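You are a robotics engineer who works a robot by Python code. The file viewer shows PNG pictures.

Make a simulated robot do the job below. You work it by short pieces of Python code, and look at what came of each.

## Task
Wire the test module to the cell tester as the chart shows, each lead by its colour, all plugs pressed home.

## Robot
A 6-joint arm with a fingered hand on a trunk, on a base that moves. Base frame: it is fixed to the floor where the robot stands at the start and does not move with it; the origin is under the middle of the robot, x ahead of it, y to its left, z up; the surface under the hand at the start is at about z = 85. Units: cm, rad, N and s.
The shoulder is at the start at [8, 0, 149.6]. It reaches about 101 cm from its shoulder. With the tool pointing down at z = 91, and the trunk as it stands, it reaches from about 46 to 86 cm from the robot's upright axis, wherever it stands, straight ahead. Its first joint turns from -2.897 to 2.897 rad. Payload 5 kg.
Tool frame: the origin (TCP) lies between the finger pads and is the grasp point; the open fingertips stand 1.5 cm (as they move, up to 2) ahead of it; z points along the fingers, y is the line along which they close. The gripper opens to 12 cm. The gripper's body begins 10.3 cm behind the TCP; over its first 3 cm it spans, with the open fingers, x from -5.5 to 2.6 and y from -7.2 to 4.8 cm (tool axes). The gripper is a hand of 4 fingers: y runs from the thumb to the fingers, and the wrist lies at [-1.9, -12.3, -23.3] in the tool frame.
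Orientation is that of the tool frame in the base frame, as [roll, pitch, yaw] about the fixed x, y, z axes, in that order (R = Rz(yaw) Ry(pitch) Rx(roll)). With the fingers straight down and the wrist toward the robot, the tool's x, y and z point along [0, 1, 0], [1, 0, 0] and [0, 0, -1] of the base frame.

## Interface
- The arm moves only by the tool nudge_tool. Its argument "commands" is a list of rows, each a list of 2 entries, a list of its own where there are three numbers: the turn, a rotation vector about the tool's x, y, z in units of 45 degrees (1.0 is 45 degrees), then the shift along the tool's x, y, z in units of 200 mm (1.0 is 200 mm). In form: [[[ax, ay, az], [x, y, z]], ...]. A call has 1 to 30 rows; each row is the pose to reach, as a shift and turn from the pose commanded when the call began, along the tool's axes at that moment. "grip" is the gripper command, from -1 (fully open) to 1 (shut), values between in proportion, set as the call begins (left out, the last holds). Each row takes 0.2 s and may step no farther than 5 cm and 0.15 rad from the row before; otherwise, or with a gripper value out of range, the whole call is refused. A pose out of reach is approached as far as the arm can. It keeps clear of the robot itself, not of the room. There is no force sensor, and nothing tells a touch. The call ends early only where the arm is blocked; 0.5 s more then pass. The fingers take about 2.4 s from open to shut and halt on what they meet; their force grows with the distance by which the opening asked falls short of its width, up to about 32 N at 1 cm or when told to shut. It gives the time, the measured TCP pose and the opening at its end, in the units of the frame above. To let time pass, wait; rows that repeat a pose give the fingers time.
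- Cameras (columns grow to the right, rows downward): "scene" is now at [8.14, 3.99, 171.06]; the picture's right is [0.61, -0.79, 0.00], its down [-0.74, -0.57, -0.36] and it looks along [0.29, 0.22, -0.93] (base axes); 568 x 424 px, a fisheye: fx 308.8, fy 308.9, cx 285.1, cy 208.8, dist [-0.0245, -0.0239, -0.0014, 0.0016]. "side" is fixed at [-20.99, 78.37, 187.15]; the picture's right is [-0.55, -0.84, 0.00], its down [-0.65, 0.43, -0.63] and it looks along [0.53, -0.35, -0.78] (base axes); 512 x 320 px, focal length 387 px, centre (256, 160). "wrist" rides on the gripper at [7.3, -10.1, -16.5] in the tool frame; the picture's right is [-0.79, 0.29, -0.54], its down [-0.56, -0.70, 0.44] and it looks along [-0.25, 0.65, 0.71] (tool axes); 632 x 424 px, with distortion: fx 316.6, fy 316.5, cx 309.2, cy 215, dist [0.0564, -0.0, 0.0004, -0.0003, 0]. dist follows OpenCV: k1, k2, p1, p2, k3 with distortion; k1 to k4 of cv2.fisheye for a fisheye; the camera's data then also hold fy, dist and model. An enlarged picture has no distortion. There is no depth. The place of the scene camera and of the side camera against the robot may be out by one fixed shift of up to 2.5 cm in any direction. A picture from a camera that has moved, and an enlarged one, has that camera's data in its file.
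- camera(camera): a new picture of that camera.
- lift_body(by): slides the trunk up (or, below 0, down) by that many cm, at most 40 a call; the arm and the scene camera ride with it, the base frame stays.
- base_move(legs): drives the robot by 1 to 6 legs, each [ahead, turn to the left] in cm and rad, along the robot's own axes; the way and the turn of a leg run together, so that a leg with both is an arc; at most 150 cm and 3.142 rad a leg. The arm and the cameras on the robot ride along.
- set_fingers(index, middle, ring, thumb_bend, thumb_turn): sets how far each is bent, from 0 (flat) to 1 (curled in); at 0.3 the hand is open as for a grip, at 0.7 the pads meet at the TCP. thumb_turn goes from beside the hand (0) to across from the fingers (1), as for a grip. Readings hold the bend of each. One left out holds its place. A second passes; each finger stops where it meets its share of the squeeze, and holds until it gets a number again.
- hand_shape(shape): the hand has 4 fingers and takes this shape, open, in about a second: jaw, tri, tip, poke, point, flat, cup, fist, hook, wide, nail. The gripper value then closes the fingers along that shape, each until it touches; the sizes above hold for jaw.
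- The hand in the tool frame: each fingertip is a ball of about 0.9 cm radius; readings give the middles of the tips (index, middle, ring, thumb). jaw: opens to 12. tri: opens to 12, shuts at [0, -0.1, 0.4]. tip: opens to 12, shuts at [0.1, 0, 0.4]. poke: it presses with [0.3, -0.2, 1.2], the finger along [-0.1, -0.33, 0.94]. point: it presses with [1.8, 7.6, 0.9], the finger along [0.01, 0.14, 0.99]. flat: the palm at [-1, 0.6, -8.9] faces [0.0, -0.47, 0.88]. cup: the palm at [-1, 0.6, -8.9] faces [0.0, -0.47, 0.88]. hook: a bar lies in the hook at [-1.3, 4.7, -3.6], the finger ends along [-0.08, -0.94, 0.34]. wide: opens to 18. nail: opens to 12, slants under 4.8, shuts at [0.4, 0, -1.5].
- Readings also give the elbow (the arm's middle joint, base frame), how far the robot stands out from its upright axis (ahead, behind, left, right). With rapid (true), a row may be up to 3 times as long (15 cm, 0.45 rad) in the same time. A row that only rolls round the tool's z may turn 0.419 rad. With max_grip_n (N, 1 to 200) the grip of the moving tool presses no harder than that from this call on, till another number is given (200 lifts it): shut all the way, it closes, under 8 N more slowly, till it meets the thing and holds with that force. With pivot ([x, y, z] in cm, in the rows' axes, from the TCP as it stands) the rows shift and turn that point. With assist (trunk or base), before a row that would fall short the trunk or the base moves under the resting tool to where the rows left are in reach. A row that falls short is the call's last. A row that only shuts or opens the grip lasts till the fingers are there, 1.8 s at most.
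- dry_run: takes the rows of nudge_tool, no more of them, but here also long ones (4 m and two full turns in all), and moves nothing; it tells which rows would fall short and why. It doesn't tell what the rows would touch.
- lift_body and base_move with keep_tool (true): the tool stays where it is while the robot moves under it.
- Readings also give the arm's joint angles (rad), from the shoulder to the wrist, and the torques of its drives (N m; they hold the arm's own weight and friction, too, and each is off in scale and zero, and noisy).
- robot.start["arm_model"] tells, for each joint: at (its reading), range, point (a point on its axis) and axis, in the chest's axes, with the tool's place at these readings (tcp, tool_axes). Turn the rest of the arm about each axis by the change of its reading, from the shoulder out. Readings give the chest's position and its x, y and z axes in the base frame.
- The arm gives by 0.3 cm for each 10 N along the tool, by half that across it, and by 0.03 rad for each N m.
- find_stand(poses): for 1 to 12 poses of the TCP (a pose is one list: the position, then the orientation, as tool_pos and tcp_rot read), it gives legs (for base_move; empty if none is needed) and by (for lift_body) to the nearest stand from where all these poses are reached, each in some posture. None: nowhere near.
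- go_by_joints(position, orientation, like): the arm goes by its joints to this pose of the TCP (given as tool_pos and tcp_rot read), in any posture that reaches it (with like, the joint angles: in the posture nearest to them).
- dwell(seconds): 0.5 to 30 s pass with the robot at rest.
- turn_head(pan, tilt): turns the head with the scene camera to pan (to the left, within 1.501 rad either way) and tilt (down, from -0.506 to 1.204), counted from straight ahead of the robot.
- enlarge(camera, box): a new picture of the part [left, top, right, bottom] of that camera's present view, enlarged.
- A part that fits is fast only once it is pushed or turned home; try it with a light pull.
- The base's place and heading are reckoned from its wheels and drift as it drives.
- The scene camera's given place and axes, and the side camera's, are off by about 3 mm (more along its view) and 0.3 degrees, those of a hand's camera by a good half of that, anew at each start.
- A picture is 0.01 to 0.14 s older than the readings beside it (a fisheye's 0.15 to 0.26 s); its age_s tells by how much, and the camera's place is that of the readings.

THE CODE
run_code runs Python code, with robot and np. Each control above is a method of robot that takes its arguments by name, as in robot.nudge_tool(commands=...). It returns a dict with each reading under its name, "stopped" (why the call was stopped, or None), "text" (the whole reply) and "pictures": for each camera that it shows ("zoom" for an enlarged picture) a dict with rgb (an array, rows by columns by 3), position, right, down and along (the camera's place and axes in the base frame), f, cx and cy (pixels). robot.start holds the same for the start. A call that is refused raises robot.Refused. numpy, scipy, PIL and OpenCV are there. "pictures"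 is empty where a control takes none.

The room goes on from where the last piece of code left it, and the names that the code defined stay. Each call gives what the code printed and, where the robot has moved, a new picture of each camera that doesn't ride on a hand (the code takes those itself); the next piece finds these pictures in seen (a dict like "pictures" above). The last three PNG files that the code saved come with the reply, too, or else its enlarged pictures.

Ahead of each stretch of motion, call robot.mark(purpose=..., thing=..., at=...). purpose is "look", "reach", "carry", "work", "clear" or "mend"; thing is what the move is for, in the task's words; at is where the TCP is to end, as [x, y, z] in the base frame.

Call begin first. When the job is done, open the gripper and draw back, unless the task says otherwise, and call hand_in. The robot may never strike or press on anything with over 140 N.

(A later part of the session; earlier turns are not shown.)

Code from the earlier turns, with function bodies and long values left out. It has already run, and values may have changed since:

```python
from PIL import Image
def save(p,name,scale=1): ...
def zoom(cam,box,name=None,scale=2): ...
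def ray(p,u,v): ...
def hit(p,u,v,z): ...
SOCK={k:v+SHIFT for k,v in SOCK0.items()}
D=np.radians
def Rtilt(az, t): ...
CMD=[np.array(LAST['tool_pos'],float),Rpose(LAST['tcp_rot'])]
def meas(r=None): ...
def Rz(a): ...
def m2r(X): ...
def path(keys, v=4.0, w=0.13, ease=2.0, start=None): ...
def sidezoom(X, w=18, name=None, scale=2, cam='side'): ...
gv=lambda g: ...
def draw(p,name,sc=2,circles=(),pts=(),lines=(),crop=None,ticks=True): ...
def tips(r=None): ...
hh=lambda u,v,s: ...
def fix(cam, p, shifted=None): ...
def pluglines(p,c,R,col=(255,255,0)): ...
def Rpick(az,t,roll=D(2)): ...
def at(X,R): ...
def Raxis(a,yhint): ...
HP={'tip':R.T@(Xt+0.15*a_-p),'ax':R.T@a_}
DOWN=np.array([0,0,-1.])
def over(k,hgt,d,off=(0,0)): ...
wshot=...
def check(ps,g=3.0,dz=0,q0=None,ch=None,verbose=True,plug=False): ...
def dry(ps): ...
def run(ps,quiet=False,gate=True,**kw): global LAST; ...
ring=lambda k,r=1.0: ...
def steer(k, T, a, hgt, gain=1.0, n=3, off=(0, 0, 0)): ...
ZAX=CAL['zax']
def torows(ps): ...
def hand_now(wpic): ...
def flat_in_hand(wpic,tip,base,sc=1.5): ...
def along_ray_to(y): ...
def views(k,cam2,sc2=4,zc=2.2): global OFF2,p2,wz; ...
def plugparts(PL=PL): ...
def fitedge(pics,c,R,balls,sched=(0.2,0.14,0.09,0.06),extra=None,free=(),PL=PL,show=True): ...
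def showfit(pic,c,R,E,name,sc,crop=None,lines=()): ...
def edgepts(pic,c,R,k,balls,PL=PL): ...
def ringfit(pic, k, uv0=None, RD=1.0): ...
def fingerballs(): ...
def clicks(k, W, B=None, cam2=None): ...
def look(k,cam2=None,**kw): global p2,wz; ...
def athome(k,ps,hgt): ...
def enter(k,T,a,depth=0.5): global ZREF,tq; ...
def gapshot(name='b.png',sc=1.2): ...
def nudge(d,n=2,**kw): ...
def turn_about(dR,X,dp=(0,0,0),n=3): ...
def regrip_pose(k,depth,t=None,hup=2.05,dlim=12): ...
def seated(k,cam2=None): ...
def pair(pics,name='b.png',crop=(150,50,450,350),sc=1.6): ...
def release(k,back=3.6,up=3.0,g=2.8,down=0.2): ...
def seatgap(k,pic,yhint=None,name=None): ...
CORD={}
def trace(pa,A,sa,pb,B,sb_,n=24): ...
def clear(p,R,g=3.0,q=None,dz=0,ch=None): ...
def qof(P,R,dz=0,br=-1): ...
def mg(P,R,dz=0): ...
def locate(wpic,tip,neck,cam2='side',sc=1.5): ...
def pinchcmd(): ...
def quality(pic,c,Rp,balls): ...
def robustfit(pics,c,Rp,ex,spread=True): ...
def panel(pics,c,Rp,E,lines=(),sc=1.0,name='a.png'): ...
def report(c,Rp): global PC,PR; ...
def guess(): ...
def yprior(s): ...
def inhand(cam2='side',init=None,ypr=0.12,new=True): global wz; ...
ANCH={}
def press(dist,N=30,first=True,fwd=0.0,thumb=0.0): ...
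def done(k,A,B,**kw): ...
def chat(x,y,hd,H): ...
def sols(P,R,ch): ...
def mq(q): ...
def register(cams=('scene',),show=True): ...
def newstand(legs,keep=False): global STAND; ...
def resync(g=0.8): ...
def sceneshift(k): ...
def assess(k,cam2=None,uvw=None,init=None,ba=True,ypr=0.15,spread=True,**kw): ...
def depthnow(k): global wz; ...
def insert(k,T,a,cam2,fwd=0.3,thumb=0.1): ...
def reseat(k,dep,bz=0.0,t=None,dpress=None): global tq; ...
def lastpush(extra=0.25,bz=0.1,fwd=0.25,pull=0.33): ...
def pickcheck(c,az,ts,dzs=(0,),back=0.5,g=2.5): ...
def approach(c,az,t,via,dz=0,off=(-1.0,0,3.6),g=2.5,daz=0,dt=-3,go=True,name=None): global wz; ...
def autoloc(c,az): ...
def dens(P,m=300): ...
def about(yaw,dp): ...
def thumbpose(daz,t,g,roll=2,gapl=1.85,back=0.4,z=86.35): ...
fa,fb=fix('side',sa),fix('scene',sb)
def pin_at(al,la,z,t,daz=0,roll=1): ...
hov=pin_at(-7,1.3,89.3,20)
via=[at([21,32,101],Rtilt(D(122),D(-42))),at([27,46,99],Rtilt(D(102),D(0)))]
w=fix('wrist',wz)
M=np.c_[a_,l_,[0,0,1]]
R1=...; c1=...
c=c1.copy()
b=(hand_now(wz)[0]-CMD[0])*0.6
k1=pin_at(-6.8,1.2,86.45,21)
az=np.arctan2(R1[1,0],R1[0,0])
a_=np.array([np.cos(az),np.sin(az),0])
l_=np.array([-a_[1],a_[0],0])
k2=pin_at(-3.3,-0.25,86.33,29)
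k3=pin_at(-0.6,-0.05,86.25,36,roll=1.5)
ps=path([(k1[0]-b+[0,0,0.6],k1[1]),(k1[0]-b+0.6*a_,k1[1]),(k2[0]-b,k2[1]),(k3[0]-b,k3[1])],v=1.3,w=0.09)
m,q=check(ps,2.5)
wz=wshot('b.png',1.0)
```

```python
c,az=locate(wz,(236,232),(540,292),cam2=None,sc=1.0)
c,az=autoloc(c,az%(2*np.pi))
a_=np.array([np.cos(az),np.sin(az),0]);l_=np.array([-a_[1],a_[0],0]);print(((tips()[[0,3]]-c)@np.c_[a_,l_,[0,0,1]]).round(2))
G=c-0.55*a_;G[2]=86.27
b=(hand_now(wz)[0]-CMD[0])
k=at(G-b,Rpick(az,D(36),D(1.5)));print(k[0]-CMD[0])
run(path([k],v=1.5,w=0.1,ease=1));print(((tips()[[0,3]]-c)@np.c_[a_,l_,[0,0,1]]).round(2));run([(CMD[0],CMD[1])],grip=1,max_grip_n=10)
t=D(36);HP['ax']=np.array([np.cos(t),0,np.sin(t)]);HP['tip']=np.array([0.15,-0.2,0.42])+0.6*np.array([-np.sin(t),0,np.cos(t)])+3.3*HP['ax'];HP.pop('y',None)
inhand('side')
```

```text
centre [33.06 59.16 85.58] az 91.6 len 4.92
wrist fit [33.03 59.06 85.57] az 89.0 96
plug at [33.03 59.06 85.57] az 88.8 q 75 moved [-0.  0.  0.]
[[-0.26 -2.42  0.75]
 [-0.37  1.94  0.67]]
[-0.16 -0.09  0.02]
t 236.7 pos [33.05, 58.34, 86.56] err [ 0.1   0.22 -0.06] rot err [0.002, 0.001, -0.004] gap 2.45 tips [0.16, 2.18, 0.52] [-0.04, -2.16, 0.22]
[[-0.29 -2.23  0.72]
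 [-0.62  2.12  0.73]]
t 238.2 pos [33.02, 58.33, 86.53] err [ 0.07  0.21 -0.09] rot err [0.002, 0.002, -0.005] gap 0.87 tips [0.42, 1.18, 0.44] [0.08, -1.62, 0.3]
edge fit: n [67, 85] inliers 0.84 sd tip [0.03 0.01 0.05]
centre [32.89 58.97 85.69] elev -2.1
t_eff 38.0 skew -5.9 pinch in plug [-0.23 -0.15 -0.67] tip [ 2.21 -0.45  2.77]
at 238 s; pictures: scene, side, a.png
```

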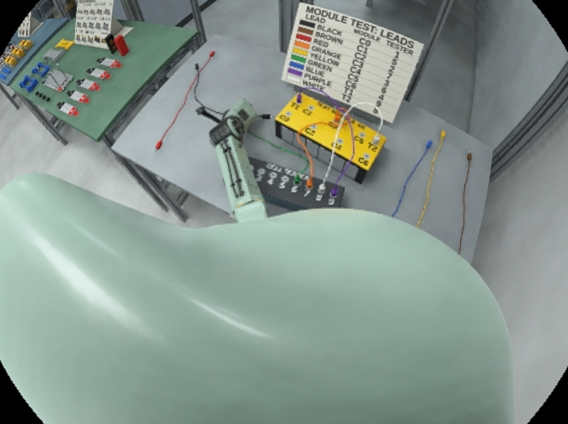

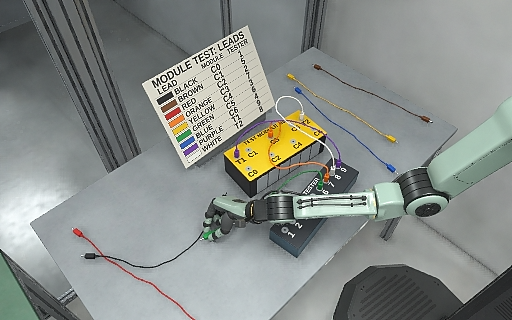

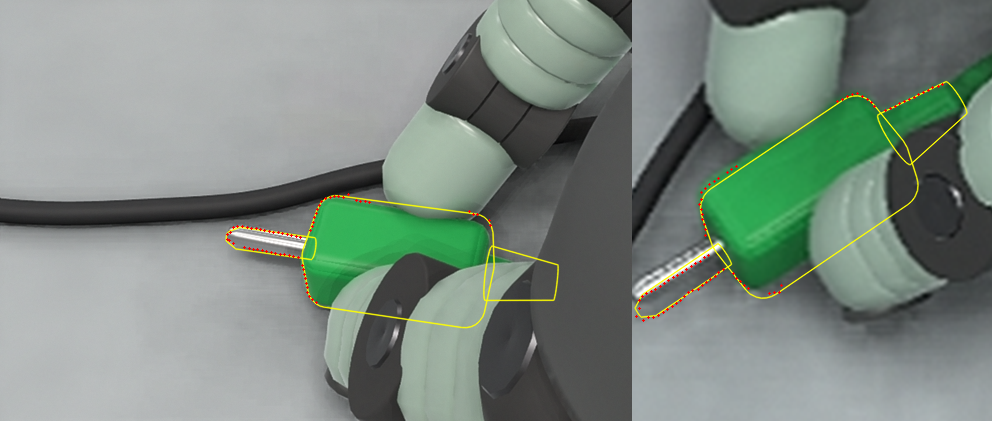

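```python
HP['tip']=np.array([2.3,-0.4,2.75]);HP['ax']=np.array([np.cos(D(36)),-0.06,np.sin(D(36))]);HP['ax']/=np.linalg.norm(HP['ax'])
P0=pinchcmd();dd=D(-25);end=over('C5',10,dd)
keys=[at(P0+[0,-0.4,5],Rpick(az,D(35),D(1.5))),at([35,50,104],Rtilt(D(108),D(18))),at([41,33,114],Rtilt(D(142),D(-22))),end]
ps=path(keys,v=3.5,w=0.13);m,q=check(ps,1.0,plug=True)
if m>0.02:
    robot.mark(purpose='carry',thing='green plug to module socket C5',at=over('C5',1.4,dd)[0].tolist())
    run(ps,grip=1,max_grip_n=16);resync();inhand('scene')
    sidezoom([42,22,102],60,'b.png',1.6,'side');sidezoom([42,22,102],66,'c.png',1.6,'scene');
```

```text
21 rows; margin (0.23, 5.0, 12.0) elbow x 14.2 max dq 0.18 q end [-0.38  0.07  0.    2.09 -0.05 -1.04 -1.06] {'module': (5.6, 'palm0', 0), 'tester': (5.0, 'wrist0', 0), 'table': (1.4, 'index0', 0), 'cord': (4.6, 'index0/white', 20), 'pin': (0.8, 'table', 0)}
t 242.9 pos [48.55, 18.29, 107.86] err [ 0.09  0.21 -0.17] rot err [0.006, -0.003, -0.003] gap 0.98 tips [0.25, 1.23, 0.45] [0.08, -1.62, 0.3]
edge fit: n [93, 32] inliers 0.89 sd tip [0.07 0.01 0.02]
centre [ 48.97  17.66 106.95] elev -88.9
t_eff 35.6 skew -2.8 pinch in plug [-0.54  0.31 -0.39] tip [ 2.61 -0.59  2.67]
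at 243 s; pictures: scene, side, a.png, b.png, c.png
```

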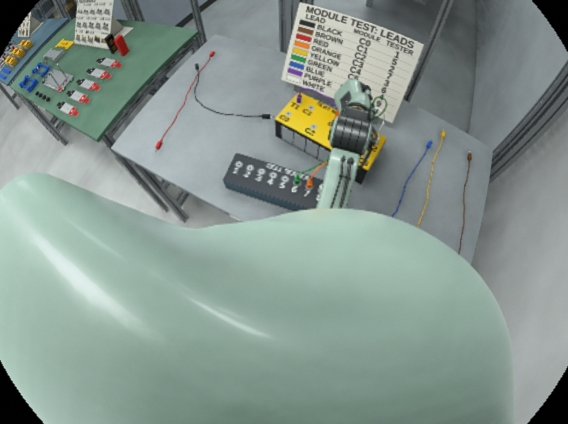

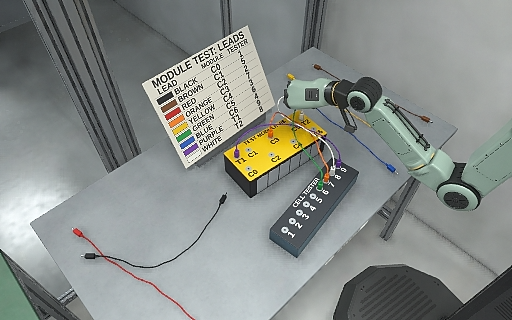

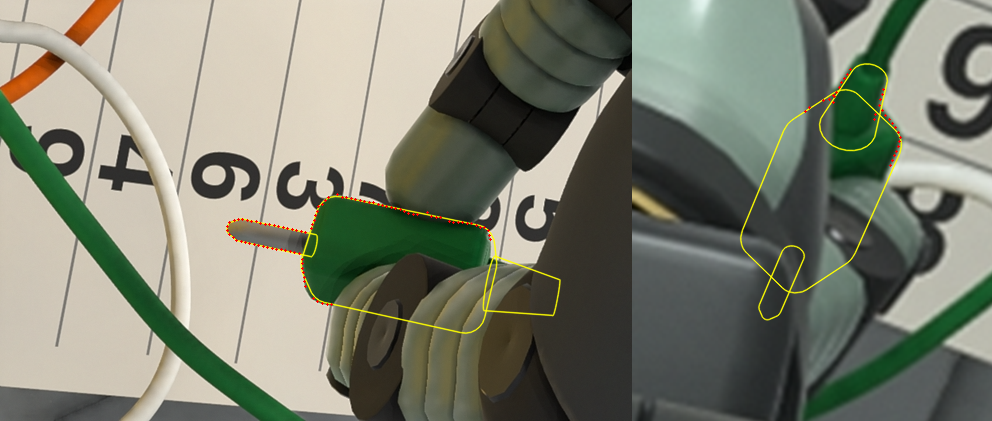

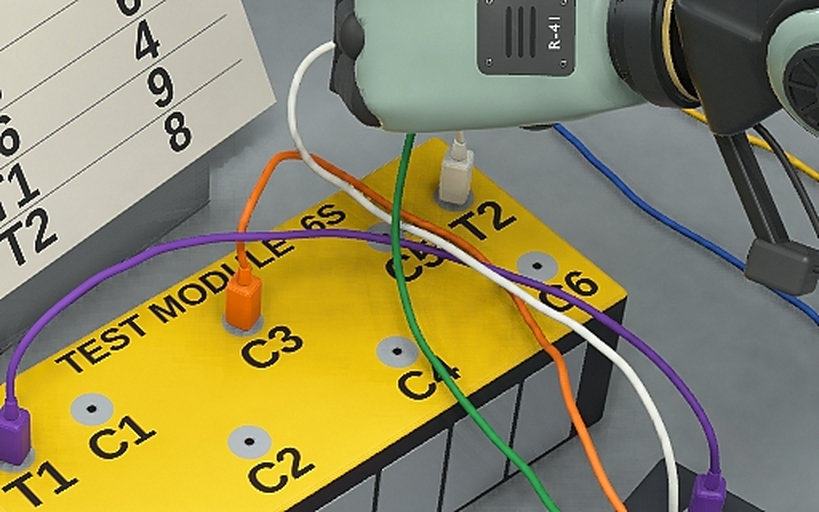

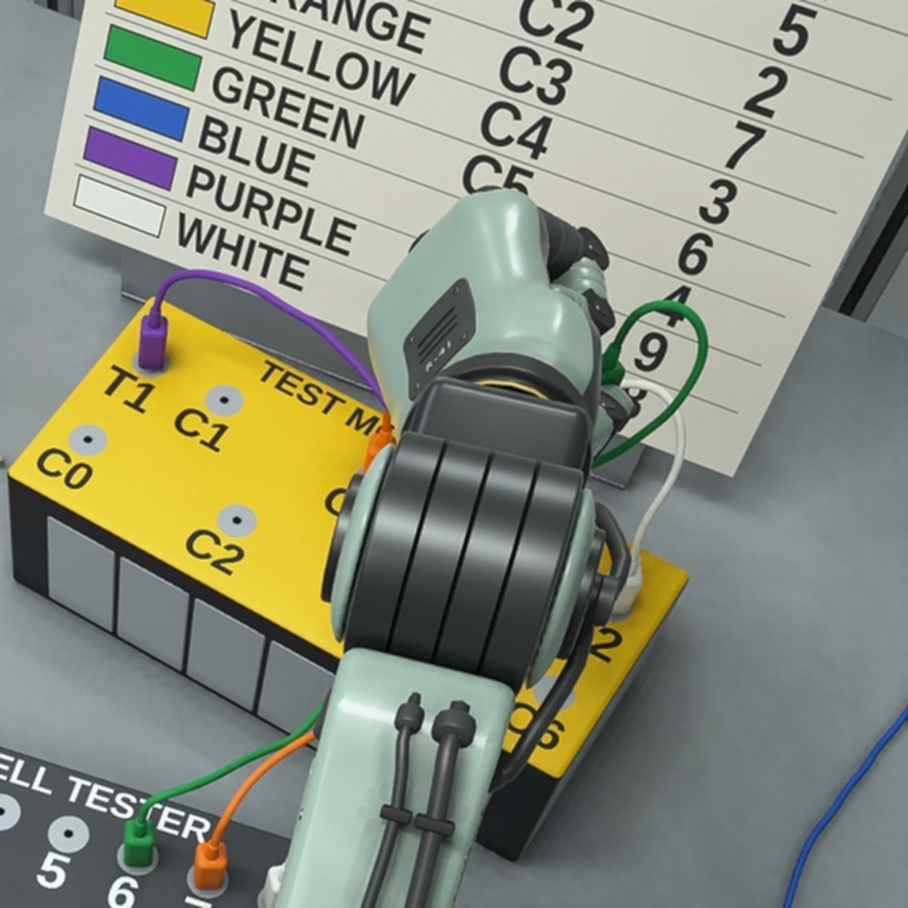

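```python
sa=sidezoom([42,22,102],60,None,1.6,'side')
wa=robot.camera(camera='wrist')['pictures']['wrist'];save(wa,'a.png',1.8)
wb=sidezoom(m2r(SOCK['C5']+[-3,3,5]),150,'b.png',1.6,cam='wrist')
```

```text
at 243 s; pictures: a.png, b.png
```

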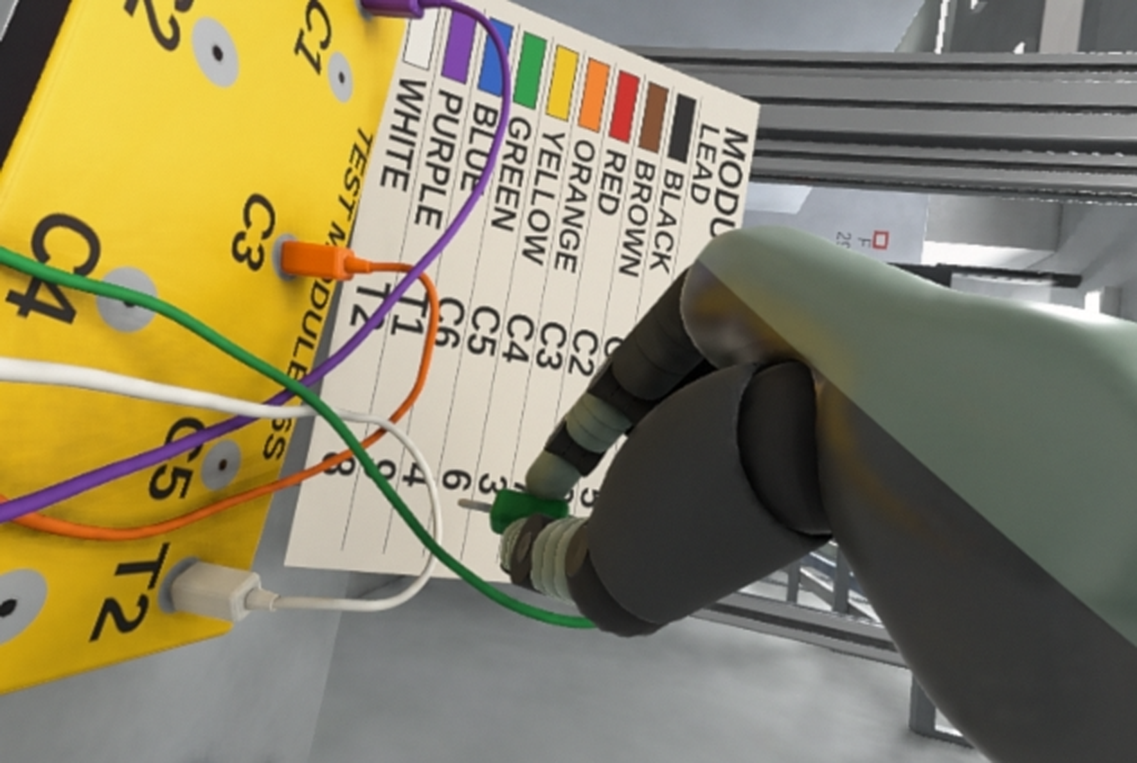

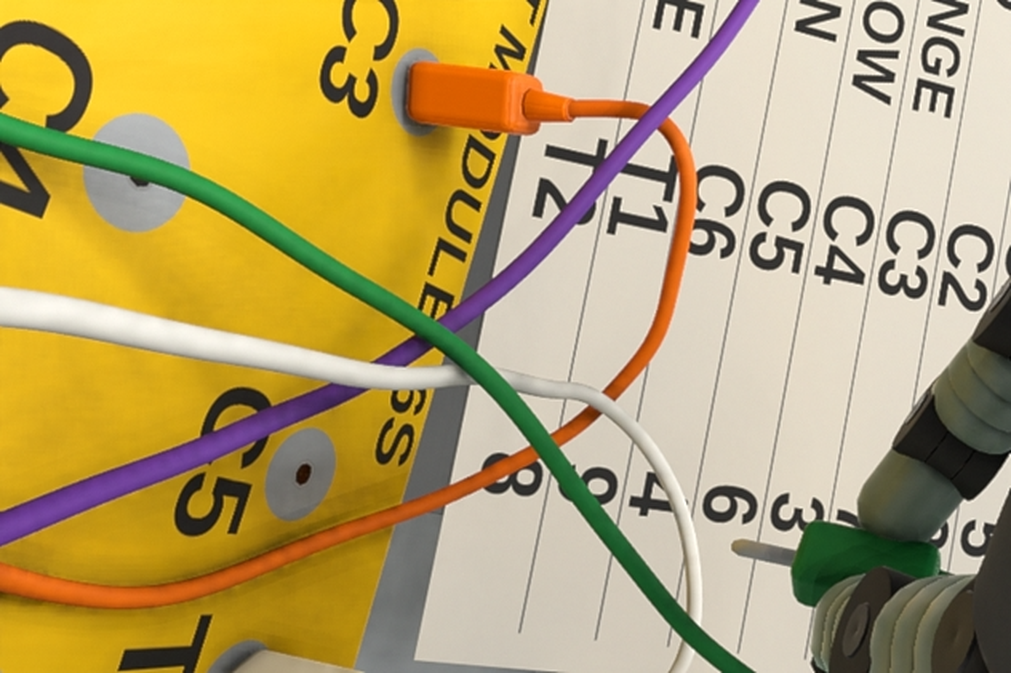

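```python
fa=fix('side',sa);wf=fix('wrist',wb);X=m2r(SOCK['C5'])
def match(pa,pts,sa_,pb,curve,sb_,zmin=94.4,zmax=112):
    rb=np.array([ray(pb,*hh(*x,sb_)) for x in dens(curve,400)]);out=[]
    for uv in pts:
        ra=ray(pa,*hh(*uv,sa_));N=np.cross(ra,rb);d=(N@(pb['position']-pa['position']))/np.linalg.norm(N,axis=1)
        idx=list(np.where(d[:-1]*d[1:]<0)[0]) or [int(np.argmin(abs(d)))]
        sol=[]
        for j in idx:
            M=[np.eye(3)-np.outer(v,v) for v in(ra,rb[j])];P=np.linalg.solve(M[0]+M[1],M[0]@pa['position']+M[1]@pb['position'])
            if zmin<P[2]<zmax: sol.append((P,abs(d[j])))
        out.append(sol)
    return out
def show(out,X=0):
    for s in out: print([((P-X).round(1).tolist(),round(float(e),1)) for P,e in s])
print('orange');o=match(wf,[(575,108),(640,110),(682,160),(678,260),(650,350),(590,415),(520,460),(400,513),(280,557),(150,597),(60,594),(0,576)],1.6,fa,[(245,268),(248,210),(270,165),(295,154),(340,180),(400,215),(470,247),(515,295),(555,350),(575,420),(620,505)],1.6);show(o,X)
print('green');g_=match(wf,[(0,127),(130,160),(230,205),(330,268),(420,322),(500,390),(570,480),(630,560),(700,640)],1.6,fa,[(555,512),(490,430),(430,355),(402,290),(397,220),(410,135)],1.6);show(g_,X)
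print('white');w_=match(wf,[(0,305),(150,332),(300,365),(440,377),(540,387),(610,410),(670,480),(695,580)],1.6,fa,[(673,500),(660,420),(610,345),(530,295),(450,247),(380,210),(310,160),(293,100),(330,45)],1.6);show(w_,X)
print('purple');p_=match(wf,[(0,528),(150,470),(330,395),(450,322),(550,235),(640,135),(745,5)],1.6,fa,[(715,470),(700,400),(630,325),(540,285),(450,252),(350,235),(240,238),(130,265),(40,325)],1.6);show(p_,X)
print('cam',wf['position']-X)
```

```text
orange
[([-0.8, 9.0, 3.8], 0.0), ([-11.0, 3.7, 10.1], 0.0)]
[([-0.9, 9.1, 5.3], 0.0), ([-10.5, 4.0, 10.5], 0.0)]
[([-0.0, 8.4, 6.2], 0.0), ([-8.3, 4.5, 10.2], 0.0)]
[([1.7, 6.6, 6.0], 0.0), ([-3.9, 4.6, 8.5], 0.0)]
[([2.8, 4.6, 5.5], 0.0), ([0.4, 4.0, 6.6], 0.0)]
[([4.1, 3.0, 3.8], 0.0), ([2.8, 2.8, 4.4], 0.0)]
[([6.4, 1.8, 1.1], 0.0), ([3.5, 1.5, 2.7], 0.0)]
[([2.4, -0.3, 0.8], 0.0)]
[([0.1, -1.8, 0.0], 0.0)]
[([-3.2, -2.8, 0.4], 0.0)]
[([-4.8, -3.0, 0.2], 0.0)]
[([-6.1, -2.8, 0.3], 0.0)]
green
[([-9.1, 3.3, 0.4], 0.0)]
[([-7.9, 3.5, 1.3], 0.0)]
[([-6.6, 3.5, 2.0], 0.0)]
[([-5.2, 3.1, 3.0], 0.0)]
[([-4.2, 2.7, 4.2], 0.0)]
[([-3.0, 2.0, 5.4], 0.0)]
[([-1.6, 0.7, 6.6], 0.0)]
[([-0.8, -0.3, 7.6], 0.6)]
[([-1.0, -0.7, 8.8], 2.6)]
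white
[([-12.7, 0.1, 6.1], 0.0)]
[([-10.8, 0.5, 5.8], 0.0)]
[([-8.0, 0.9, 5.5], 0.0)]
[([-4.3, 1.7, 5.1], 0.0)]
[([-0.1, 2.7, 4.6], 0.0)]
[([2.8, 3.0, 4.9], 0.0)]
[([5.4, 1.9, 5.8], 0.1)]
[([6.6, -0.3, 6.7], 0.1)]
purple
[([-9.6, -1.9, 3.8], 0.0)]
[([-8.4, -0.9, 4.2], 0.0)]
[([-6.1, 0.8, 4.6], 0.0)]
[([-4.6, 2.7, 5.1], 0.0), ([2.9, 4.5, 0.1], 0.0)]
[([-5.1, 4.3, 6.7], 0.0), ([-2.1, 5.4, 4.9], 0.0)]
[([-7.6, 5.2, 9.1], 0.0), ([-1.5, 8.1, 5.8], 0.0)]
[([-10.2, 5.8, 11.3], 0.0), ([-1.2, 11.8, 7.2], 0.0)]
cam [-20.9   -1.35  16.13]
at 243 s; pictures: none, as the robot has not moved
```

```python
CORD['orange']=SOCK['C5']+np.array([(-.8,9,3.8),(-.9,9.1,5.3),(0,8.4,6.2),(1.7,6.6,6),(2.8,4.6,5.5),(3.3,2.9,4.2),(3.5,1.5,2.7),(2.4,-.3,.8),(.1,-1.8,.2),(-3.2,-2.8,.3),(-6.1,-2.8,.3)])
HP['tip']=np.array([2.5,-0.4,2.8])
dd=D(-32);e1=over('C5',4.8,dd,off=(0.7,0.7));e2=over('C5',2.2,dd,off=(0.3,0.3))
ps=path([e1,e2],v=2.0,w=0.08);m,q=check(ps,1.0,plug=True)
run(ps);resync()
wb=sidezoom(m2r(SOCK['C5']+[-1,1,3]),120,'b.png',1.5,cam='wrist');sidezoom(m2r(SOCK['C5']+[0,0,3]),48,'c.png',1.4,'scene');
```

```text
6 rows; margin (0.49, 3.0, 0.0) elbow x 12.7 max dq 0.09 q end [-0.45  0.03  0.    1.9  -0.31 -0.85 -0.8 ] {'module': (4.8, 'thumb0', 5), 'plugs': (2.9, 'thumb0/T2', 5), 'cord': (-0.7, 'index2/purple', 5), 'pin': (2.3, 'module', 5)}
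t 244.6 pos [48.71, 18.37, 100.41] err [-0.18 -0.09 -0.  ] rot err [-0.005, -0.001, -0.002] gap 1.03 tips [0.25, 1.23, 0.45] [0.08, -1.62, 0.3]
at 245 s; pictures: scene, side, b.png, c.png
```

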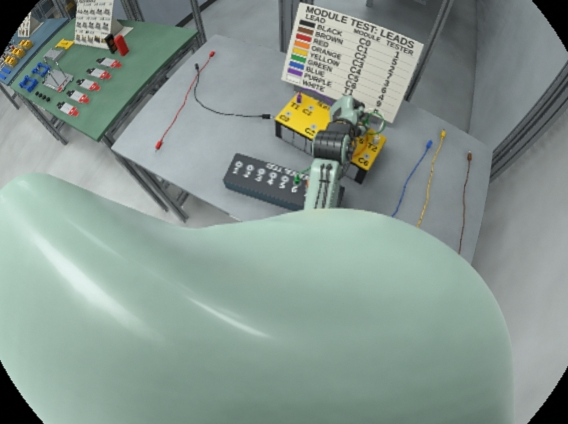

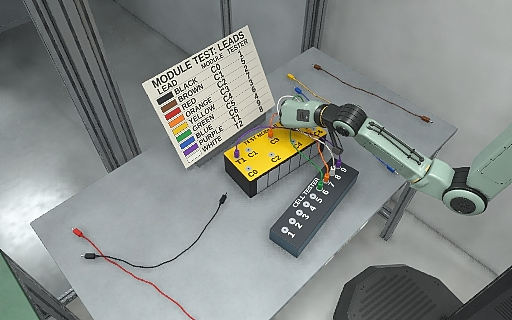

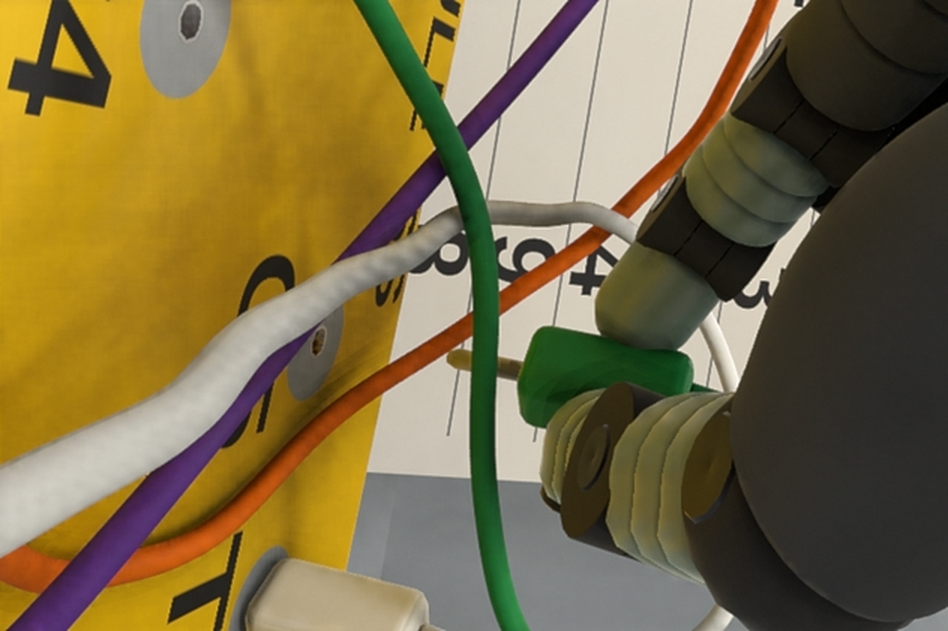

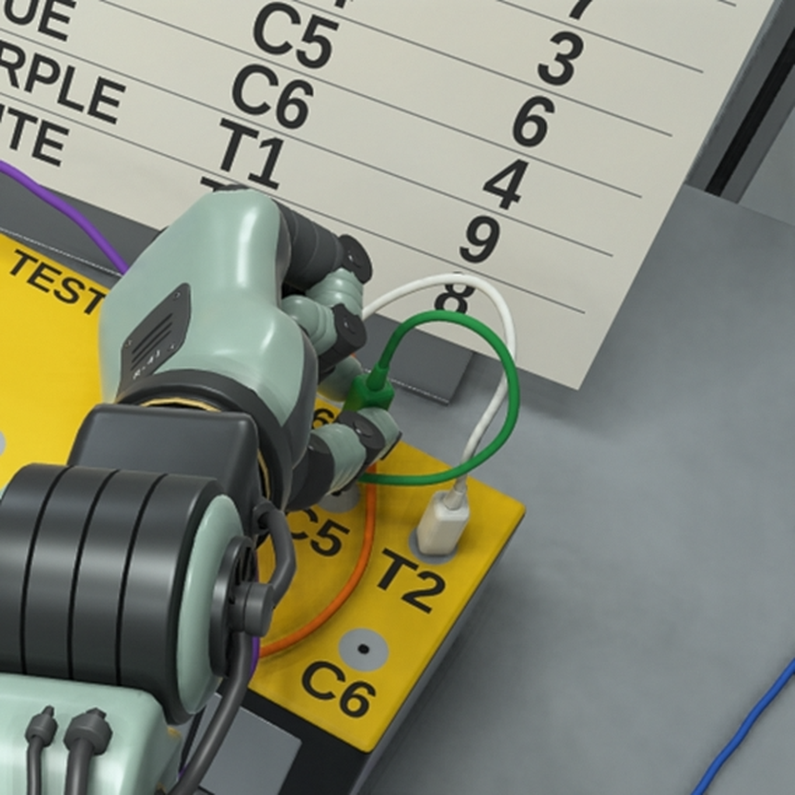

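```python
sb=sidezoom(m2r(SOCK['C5']+[0,0,3]),48,None,1.4,'scene');fb=fix('scene',sb);e,n=sceneshift('C5') if False else (ANCH['scene'],0);fb['position']=fb['position']+e;wf=fix('wrist',wb)
show(match(fb,[(365,479),(400,481),(440,478),(480,458),(510,420)],1.4,wf,[(372,0),(430,110),(465,190),(484,270),(484,360),(483,450),(490,540),(512,630)],1.5),X)
print([ (hit(fb,*hh(*uv,1.4),94.75)-X).round(1).tolist() for uv in [(372,490),(368,545),(345,600),(300,640)]])
T,a=look('C5','scene',ba=False)
```

```text
[([-1.7, -1.4, 3.9], 0.0)]
[([-1.1, -2.5, 4.2], 0.0)]
[([-0.3, -3.7, 4.5], 0.1)]
[([1.9, -4.3, 4.0], 0.2)]
[([5.1, -4.2, 2.9], 0.0)]
[[0.9, -1.2, 0.2], [-1.5, -2.5, 0.2], [-4.3, -3.2, 0.2], [-7.0, -2.8, 0.2]]
anchor wrist [-0.02  0.01 -0.06] score 16 | scene [ 0.19 -0.    0.  ] from 3 rings
edge fit: n [69, 48] inliers 0.99 sd tip [0.06 0.01 0.01]
t_eff 34.5 skew -3.5 pinch in plug [-0.43 -0.06 -0.72] tip [ 2.41 -0.32  2.8 ]
tip - socket [0.2  0.22 2.28] tilt deg [-1.3 -0.4]
at 245 s; pictures: a.png
```

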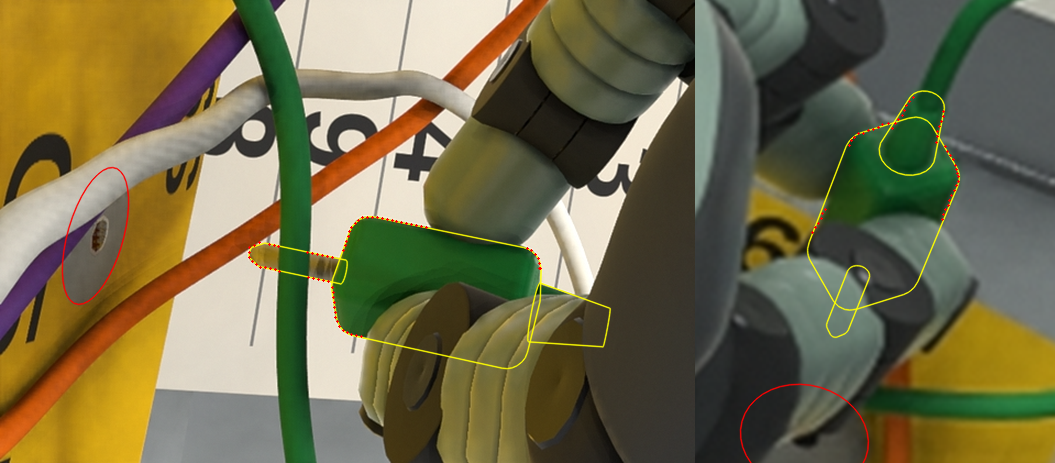

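```python
HP_keep=dict(HP);A_keep=ANCH['wrist'].copy()
run(steer('C5',T,a,0.35,n=3))
p,R=meas();print('propagated',p+R@HP_keep['tip']-X)
T,a=look('C5','scene',ba=False,spread=False)
```

```text
t 245.7 pos [48.52, 18.13, 98.3] err [ 0.05 -0.01 -0.17] rot err [0.002, 0.0, 0.002] gap 0.92 tips [0.25, 1.23, 0.45] [0.01, -1.52, 0.27]
propagated [0.09 0.02 0.18]
anchor wrist [-0.02  0.01 -0.06] score 4 | scene [ 0.19 -0.01  0.  ] from 3 rings
edge fit: n [45, 41] inliers 0.91 sd tip [0.09 0.02 0.01]
t_eff 34.7 skew -2.9 pinch in plug [-0.61 -0.04 -0.83] tip [ 2.46 -0.26  2.98]
tip - socket [0.23 0.02 0.04] tilt deg [0.4 0.7]
at 246 s; pictures: scene, side, a.png
```

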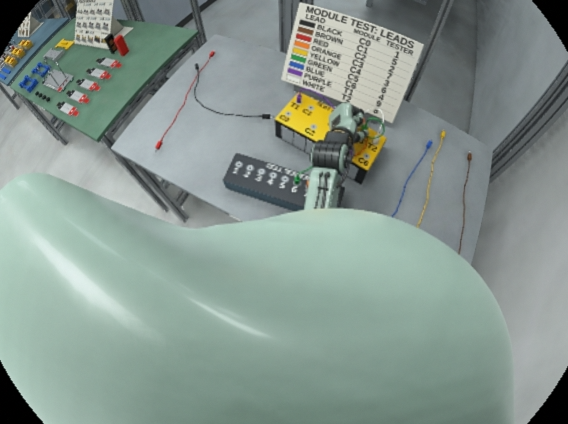

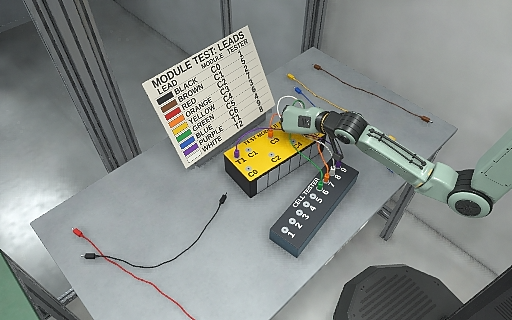

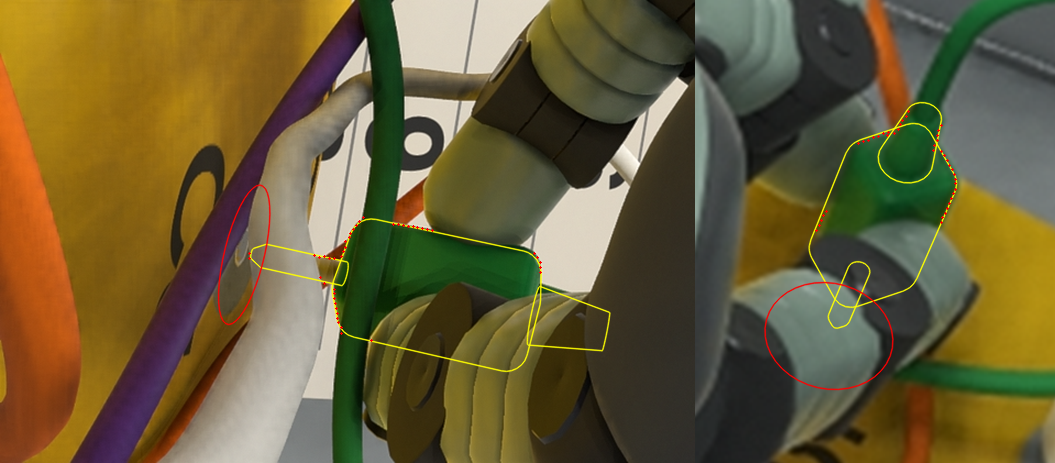

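```python
HP.update(HP_keep);p,R=meas();T=p+R@HP['tip']+[0.02,0,0];a=R@HP['ax'];print(T-X,np.degrees(a[:2]))
g0=gapshot(None);z0=meas()[0].copy()
enter('C5',T,a,0.55);g1=gapshot(None);print(meas()[0]-z0)
pair([g0,g1],'b.png',crop=(100,40,620,400),sc=1.1)
sidezoom(m2r(SOCK['C5']+[0,0,2]),46,'c.png',1.3,'scene');
```

```text
[0.11 0.02 0.18] [-0.01  0.19]
t 247.3 pos [48.3, 18.09, 97.77] err [-0.06 -0.04  0.03] rot err [0.004, 0.0, 0.002] gap 0.92 tips [0.25, 1.23, 0.45] [0.01, -1.52, 0.27]
force [-1.83 -0.27  2.82]
[-0.22 -0.04 -0.53]
at 247 s; pictures: scene, side, b.png, c.png
```

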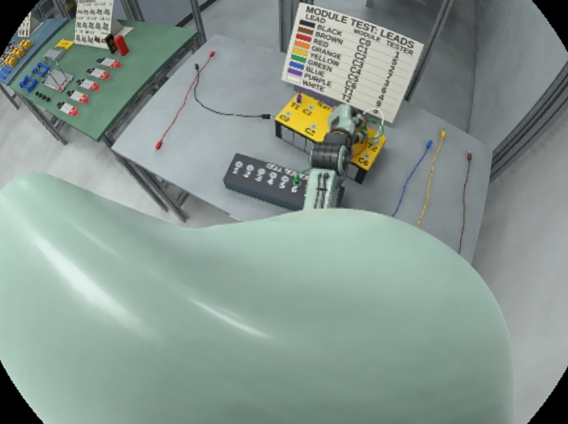

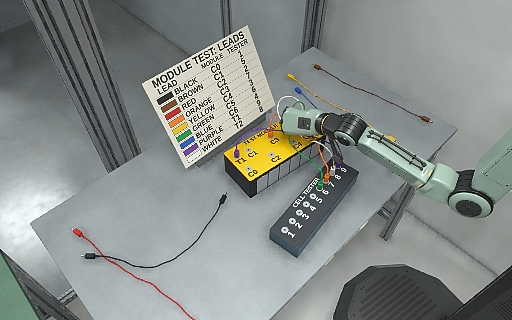

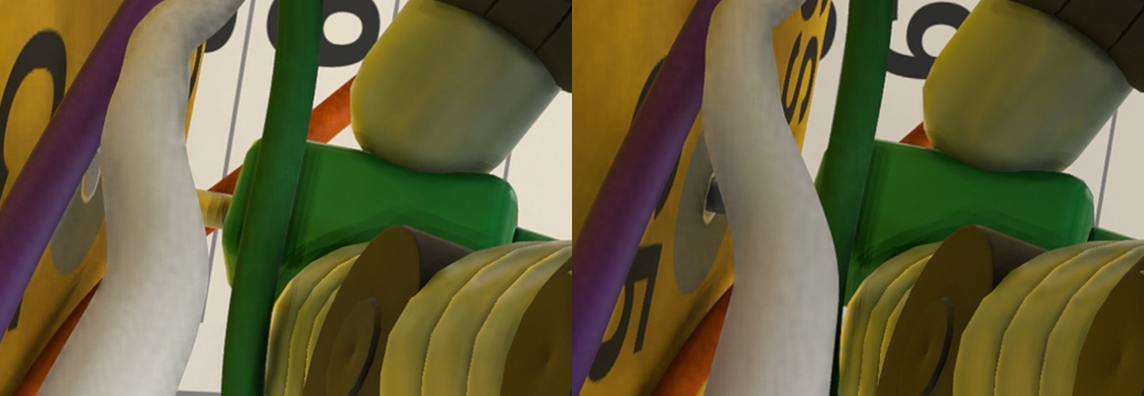

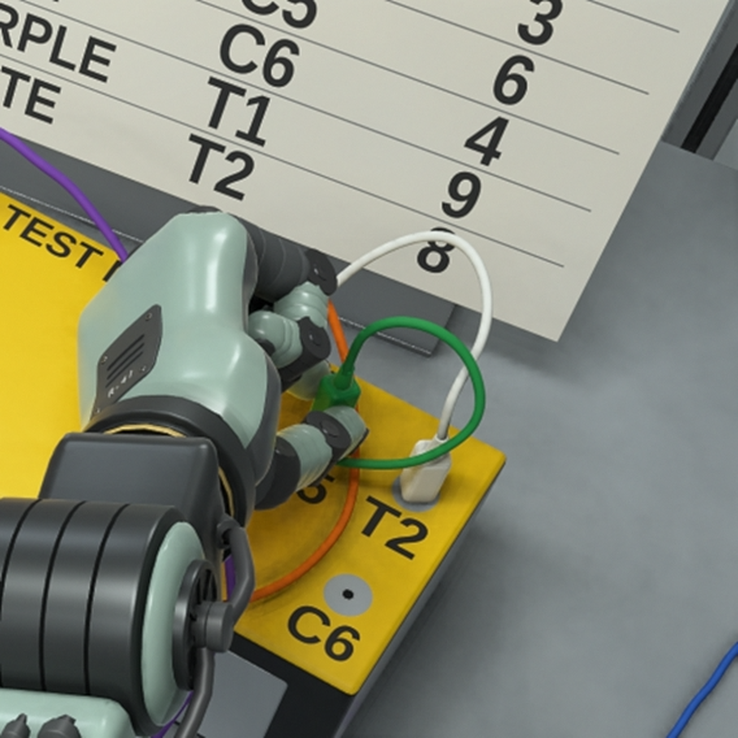

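```python
press(2.1,fwd=0.3,thumb=0.3);gapshot('b.png',1.2);
```

```text
t 249.2 pos [48.27, 18.03, 96.76] err [-0.2   0.31  1.12] rot err [0.01, -0.017, 0.008] gap 0.69 tips [0.25, 1.23, 0.45] [-0.41, -1.29, 0.15]
force [-2.05  3.3  19.1 ]
at 249 s; pictures: scene, side, b.png
```

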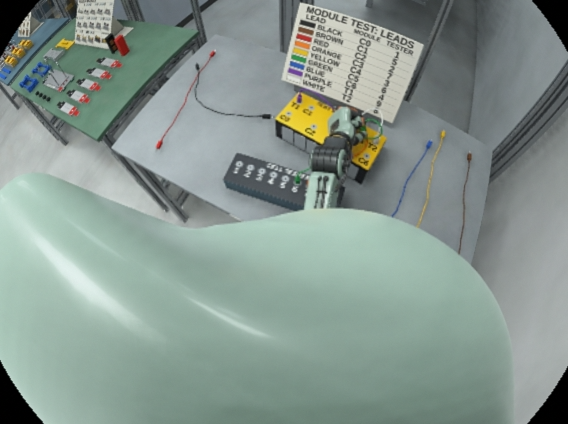

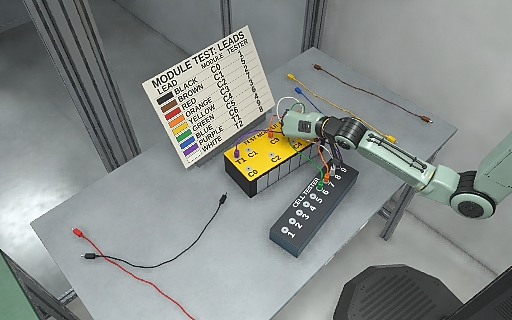

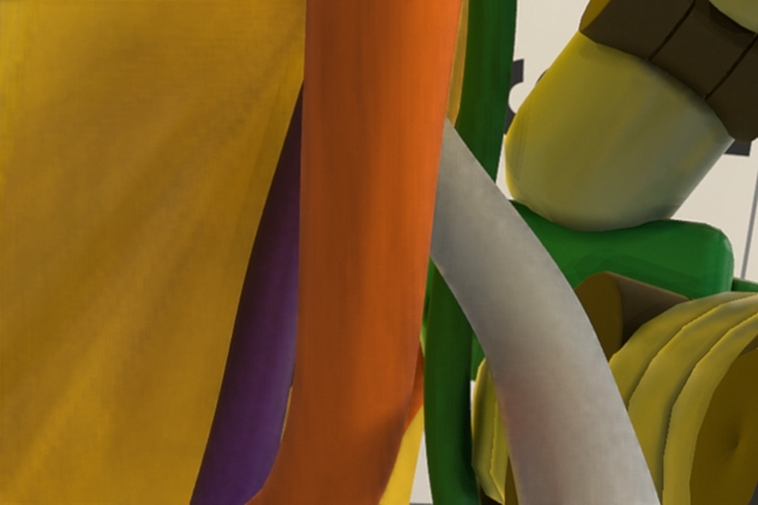

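```python
def rearz(pic,uv,sc,k,d=0.6):
    # height of the point seen at uv, taken on the upright plane through the socket axis square to the view
    w=fix('wrist',pic);w['position']=w['position']+ANCH['wrist'];r_=ray(w,*hh(*uv,sc));n=r_.copy();n[2]=0;n/=np.linalg.norm(n);X=m2r(SOCK[k])
    s=((X-w['position'])@n-d)/(r_@n);return (w['position']+s*r_-X)[2]
g2=gapshot(None)
print('before press',rearz(g1,(573.6,250),1,'C5'),'now',rearz(g2,(611,222),1,'C5'))
nudge([-0.02,-0.17,-0.55],2);g3=gapshot('b.png',1.2)
```

```text
before press 3.8412574203292706 now 3.0105543608608514
t 249.9 pos [48.26, 18.07, 96.36] err [-0.19  0.52  1.27] rot err [0.01, -0.021, 0.006] gap 0.68 tips [0.2, 1.29, 0.52] [-0.66, -1.21, 0.16]
force [-5.45  5.94 25.18]
at 250 s; pictures: scene, side, b.png
```

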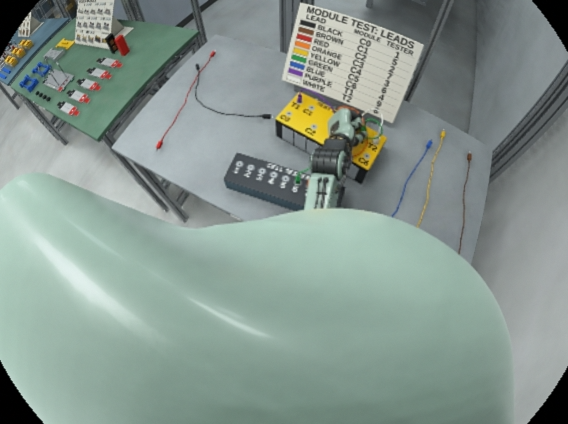

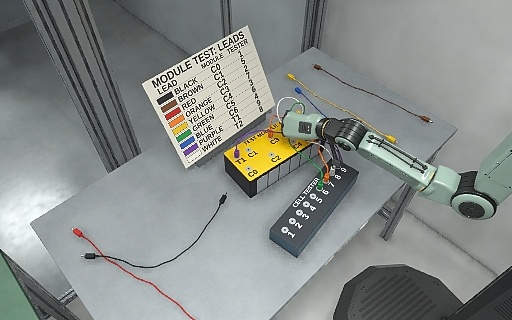

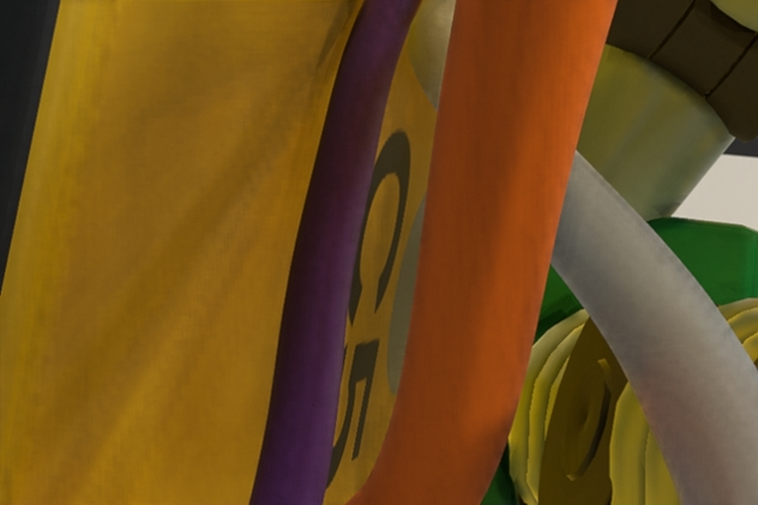

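```python
g4=zoom('wrist',[250,245,355,315],'b.png',1.2)
sidezoom(m2r(SOCK['C5']+[0,0,2]),46,'c.png',1.3,'scene');
```

```text
at 250 s; pictures: b.png, c.png
```

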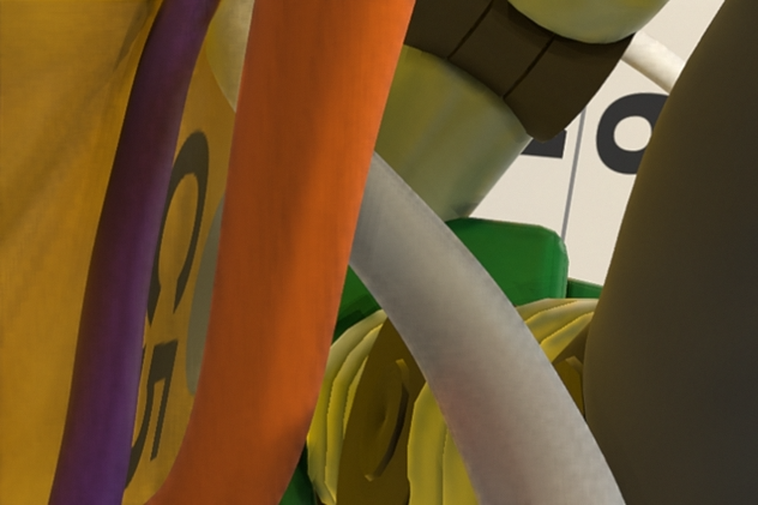

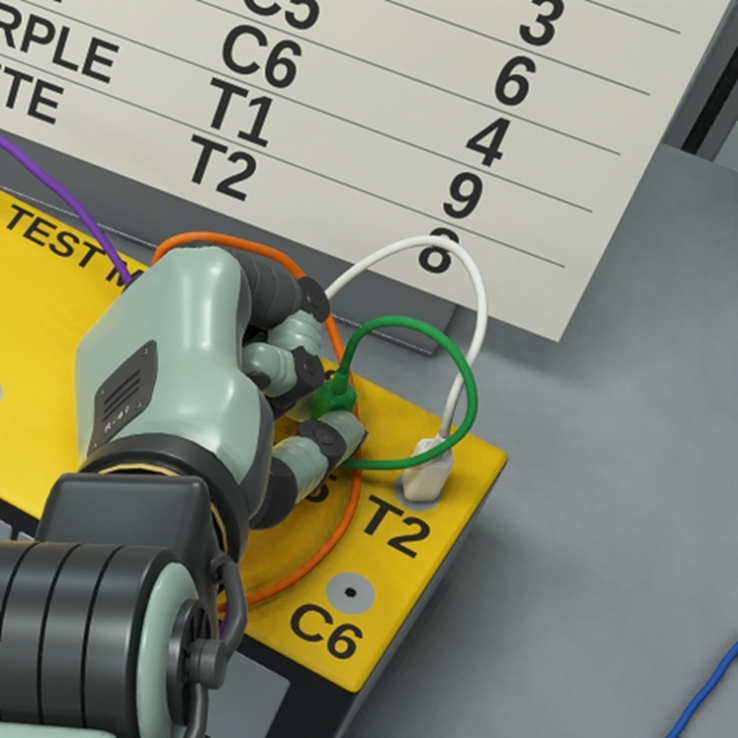

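```python
print('now',rearz(g4,(567,262),1.2,'C5'))
# model outline of a seated plug in this view
def seatview(k,pic,name,sc=1.2,deps=(1.4,),e=None):
    w=fix('wrist',pic);w['position']=w['position']+(ANCH['wrist'] if e is None else e);X=m2r(SOCK[k]);L=[]
    for dp in deps: L+=pluglines(w,X+[0,0,2.8-dp],Raxis(DOWN,meas()[1][:,1]))
    return w,L
```

```text
now 3.047700877433499
at 250 s; pictures: none, as the robot has not moved
```

```python
w,L=seatview('C5',g4,None)
im=draw(w,None,1.6,lines=L+[ring('C5')]);Image.fromarray(im).save('a.png')
f=fix('scene',sidezoom(m2r(SOCK['C5']+[0,0,2]),46,None,1.3,'scene'));f['position']=f['position']+ANCH['scene']
im=draw(f,None,2.6,lines=pluglines(f,X+[0,0,1.4],Raxis(DOWN,meas()[1][:,1]))+pluglines(f,m2r(SOCK['T2'])+[0,0,1.4],Raxis(DOWN,np.array([.5,.86,0])))+[ring('C5'),ring('T2')]);Image.fromarray(im[600:1100,500:1100]).resize((1080,900),Image.LANCZOS).save('b.png')
```

```text
at 250 s; pictures: a.png, b.png
```

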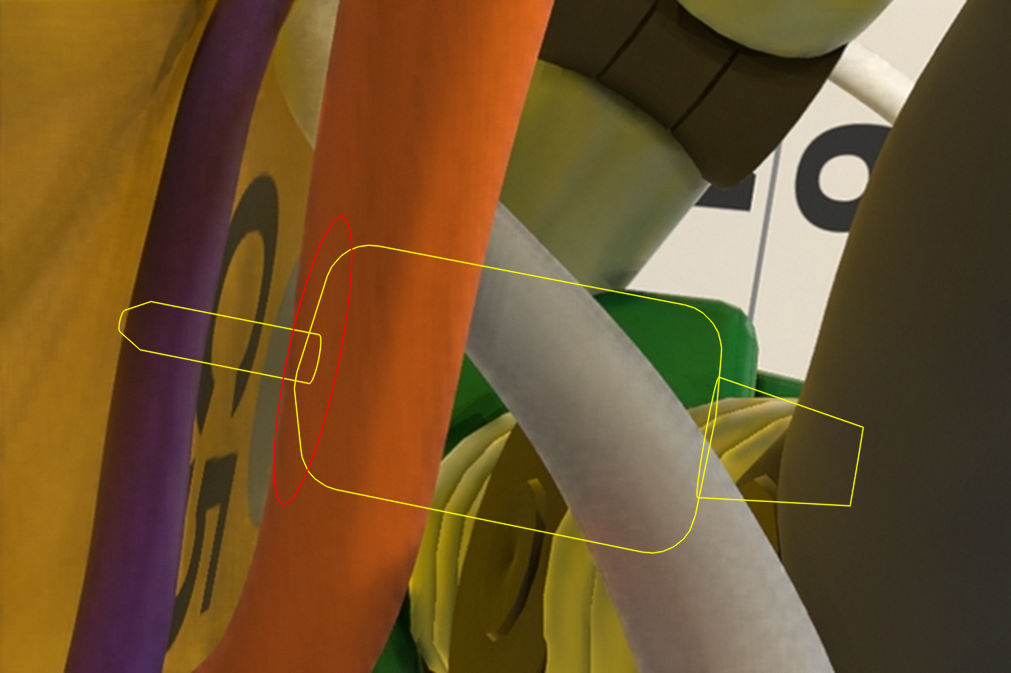

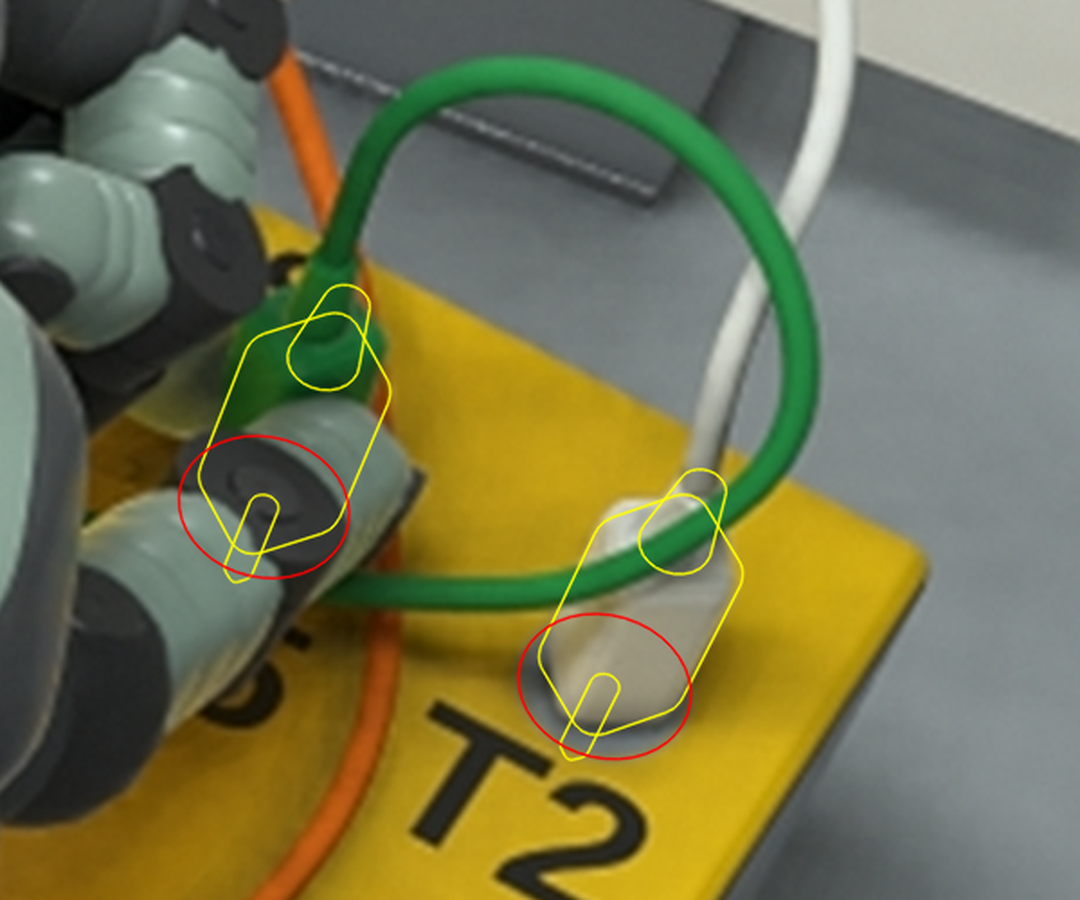

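```python
reseat('C5',1.0,bz=0.0)
g4=zoom('wrist',[240,245,345,315],None,1.2);w,L=seatview('C5',g4,None)
im=draw(w,None,1.3,lines=L+[ring('C5')]);Image.fromarray(im).save('a.png')
```

```text
t 252.3 pos [48.91, 17.87, 97.31] err [-0.08  0.12 -0.09] rot err [0.0, 0.0, 0.006] gap 2.07 tips [0.15, 1.88, 0.48] [0.01, -2.13, 0.34]
t 254.9 pos [49.04, 18.0, 97.01] err [0.11 0.35 0.96] rot err [0.01, -0.02, 0.006] gap 0.53 tips [0.2, 1.1, 0.45] [-0.31, -1.33, 0.28]
force [ 4.11  3.66 16.85]
at 255 s; pictures: scene, side, c.png, b.png, a.png
```

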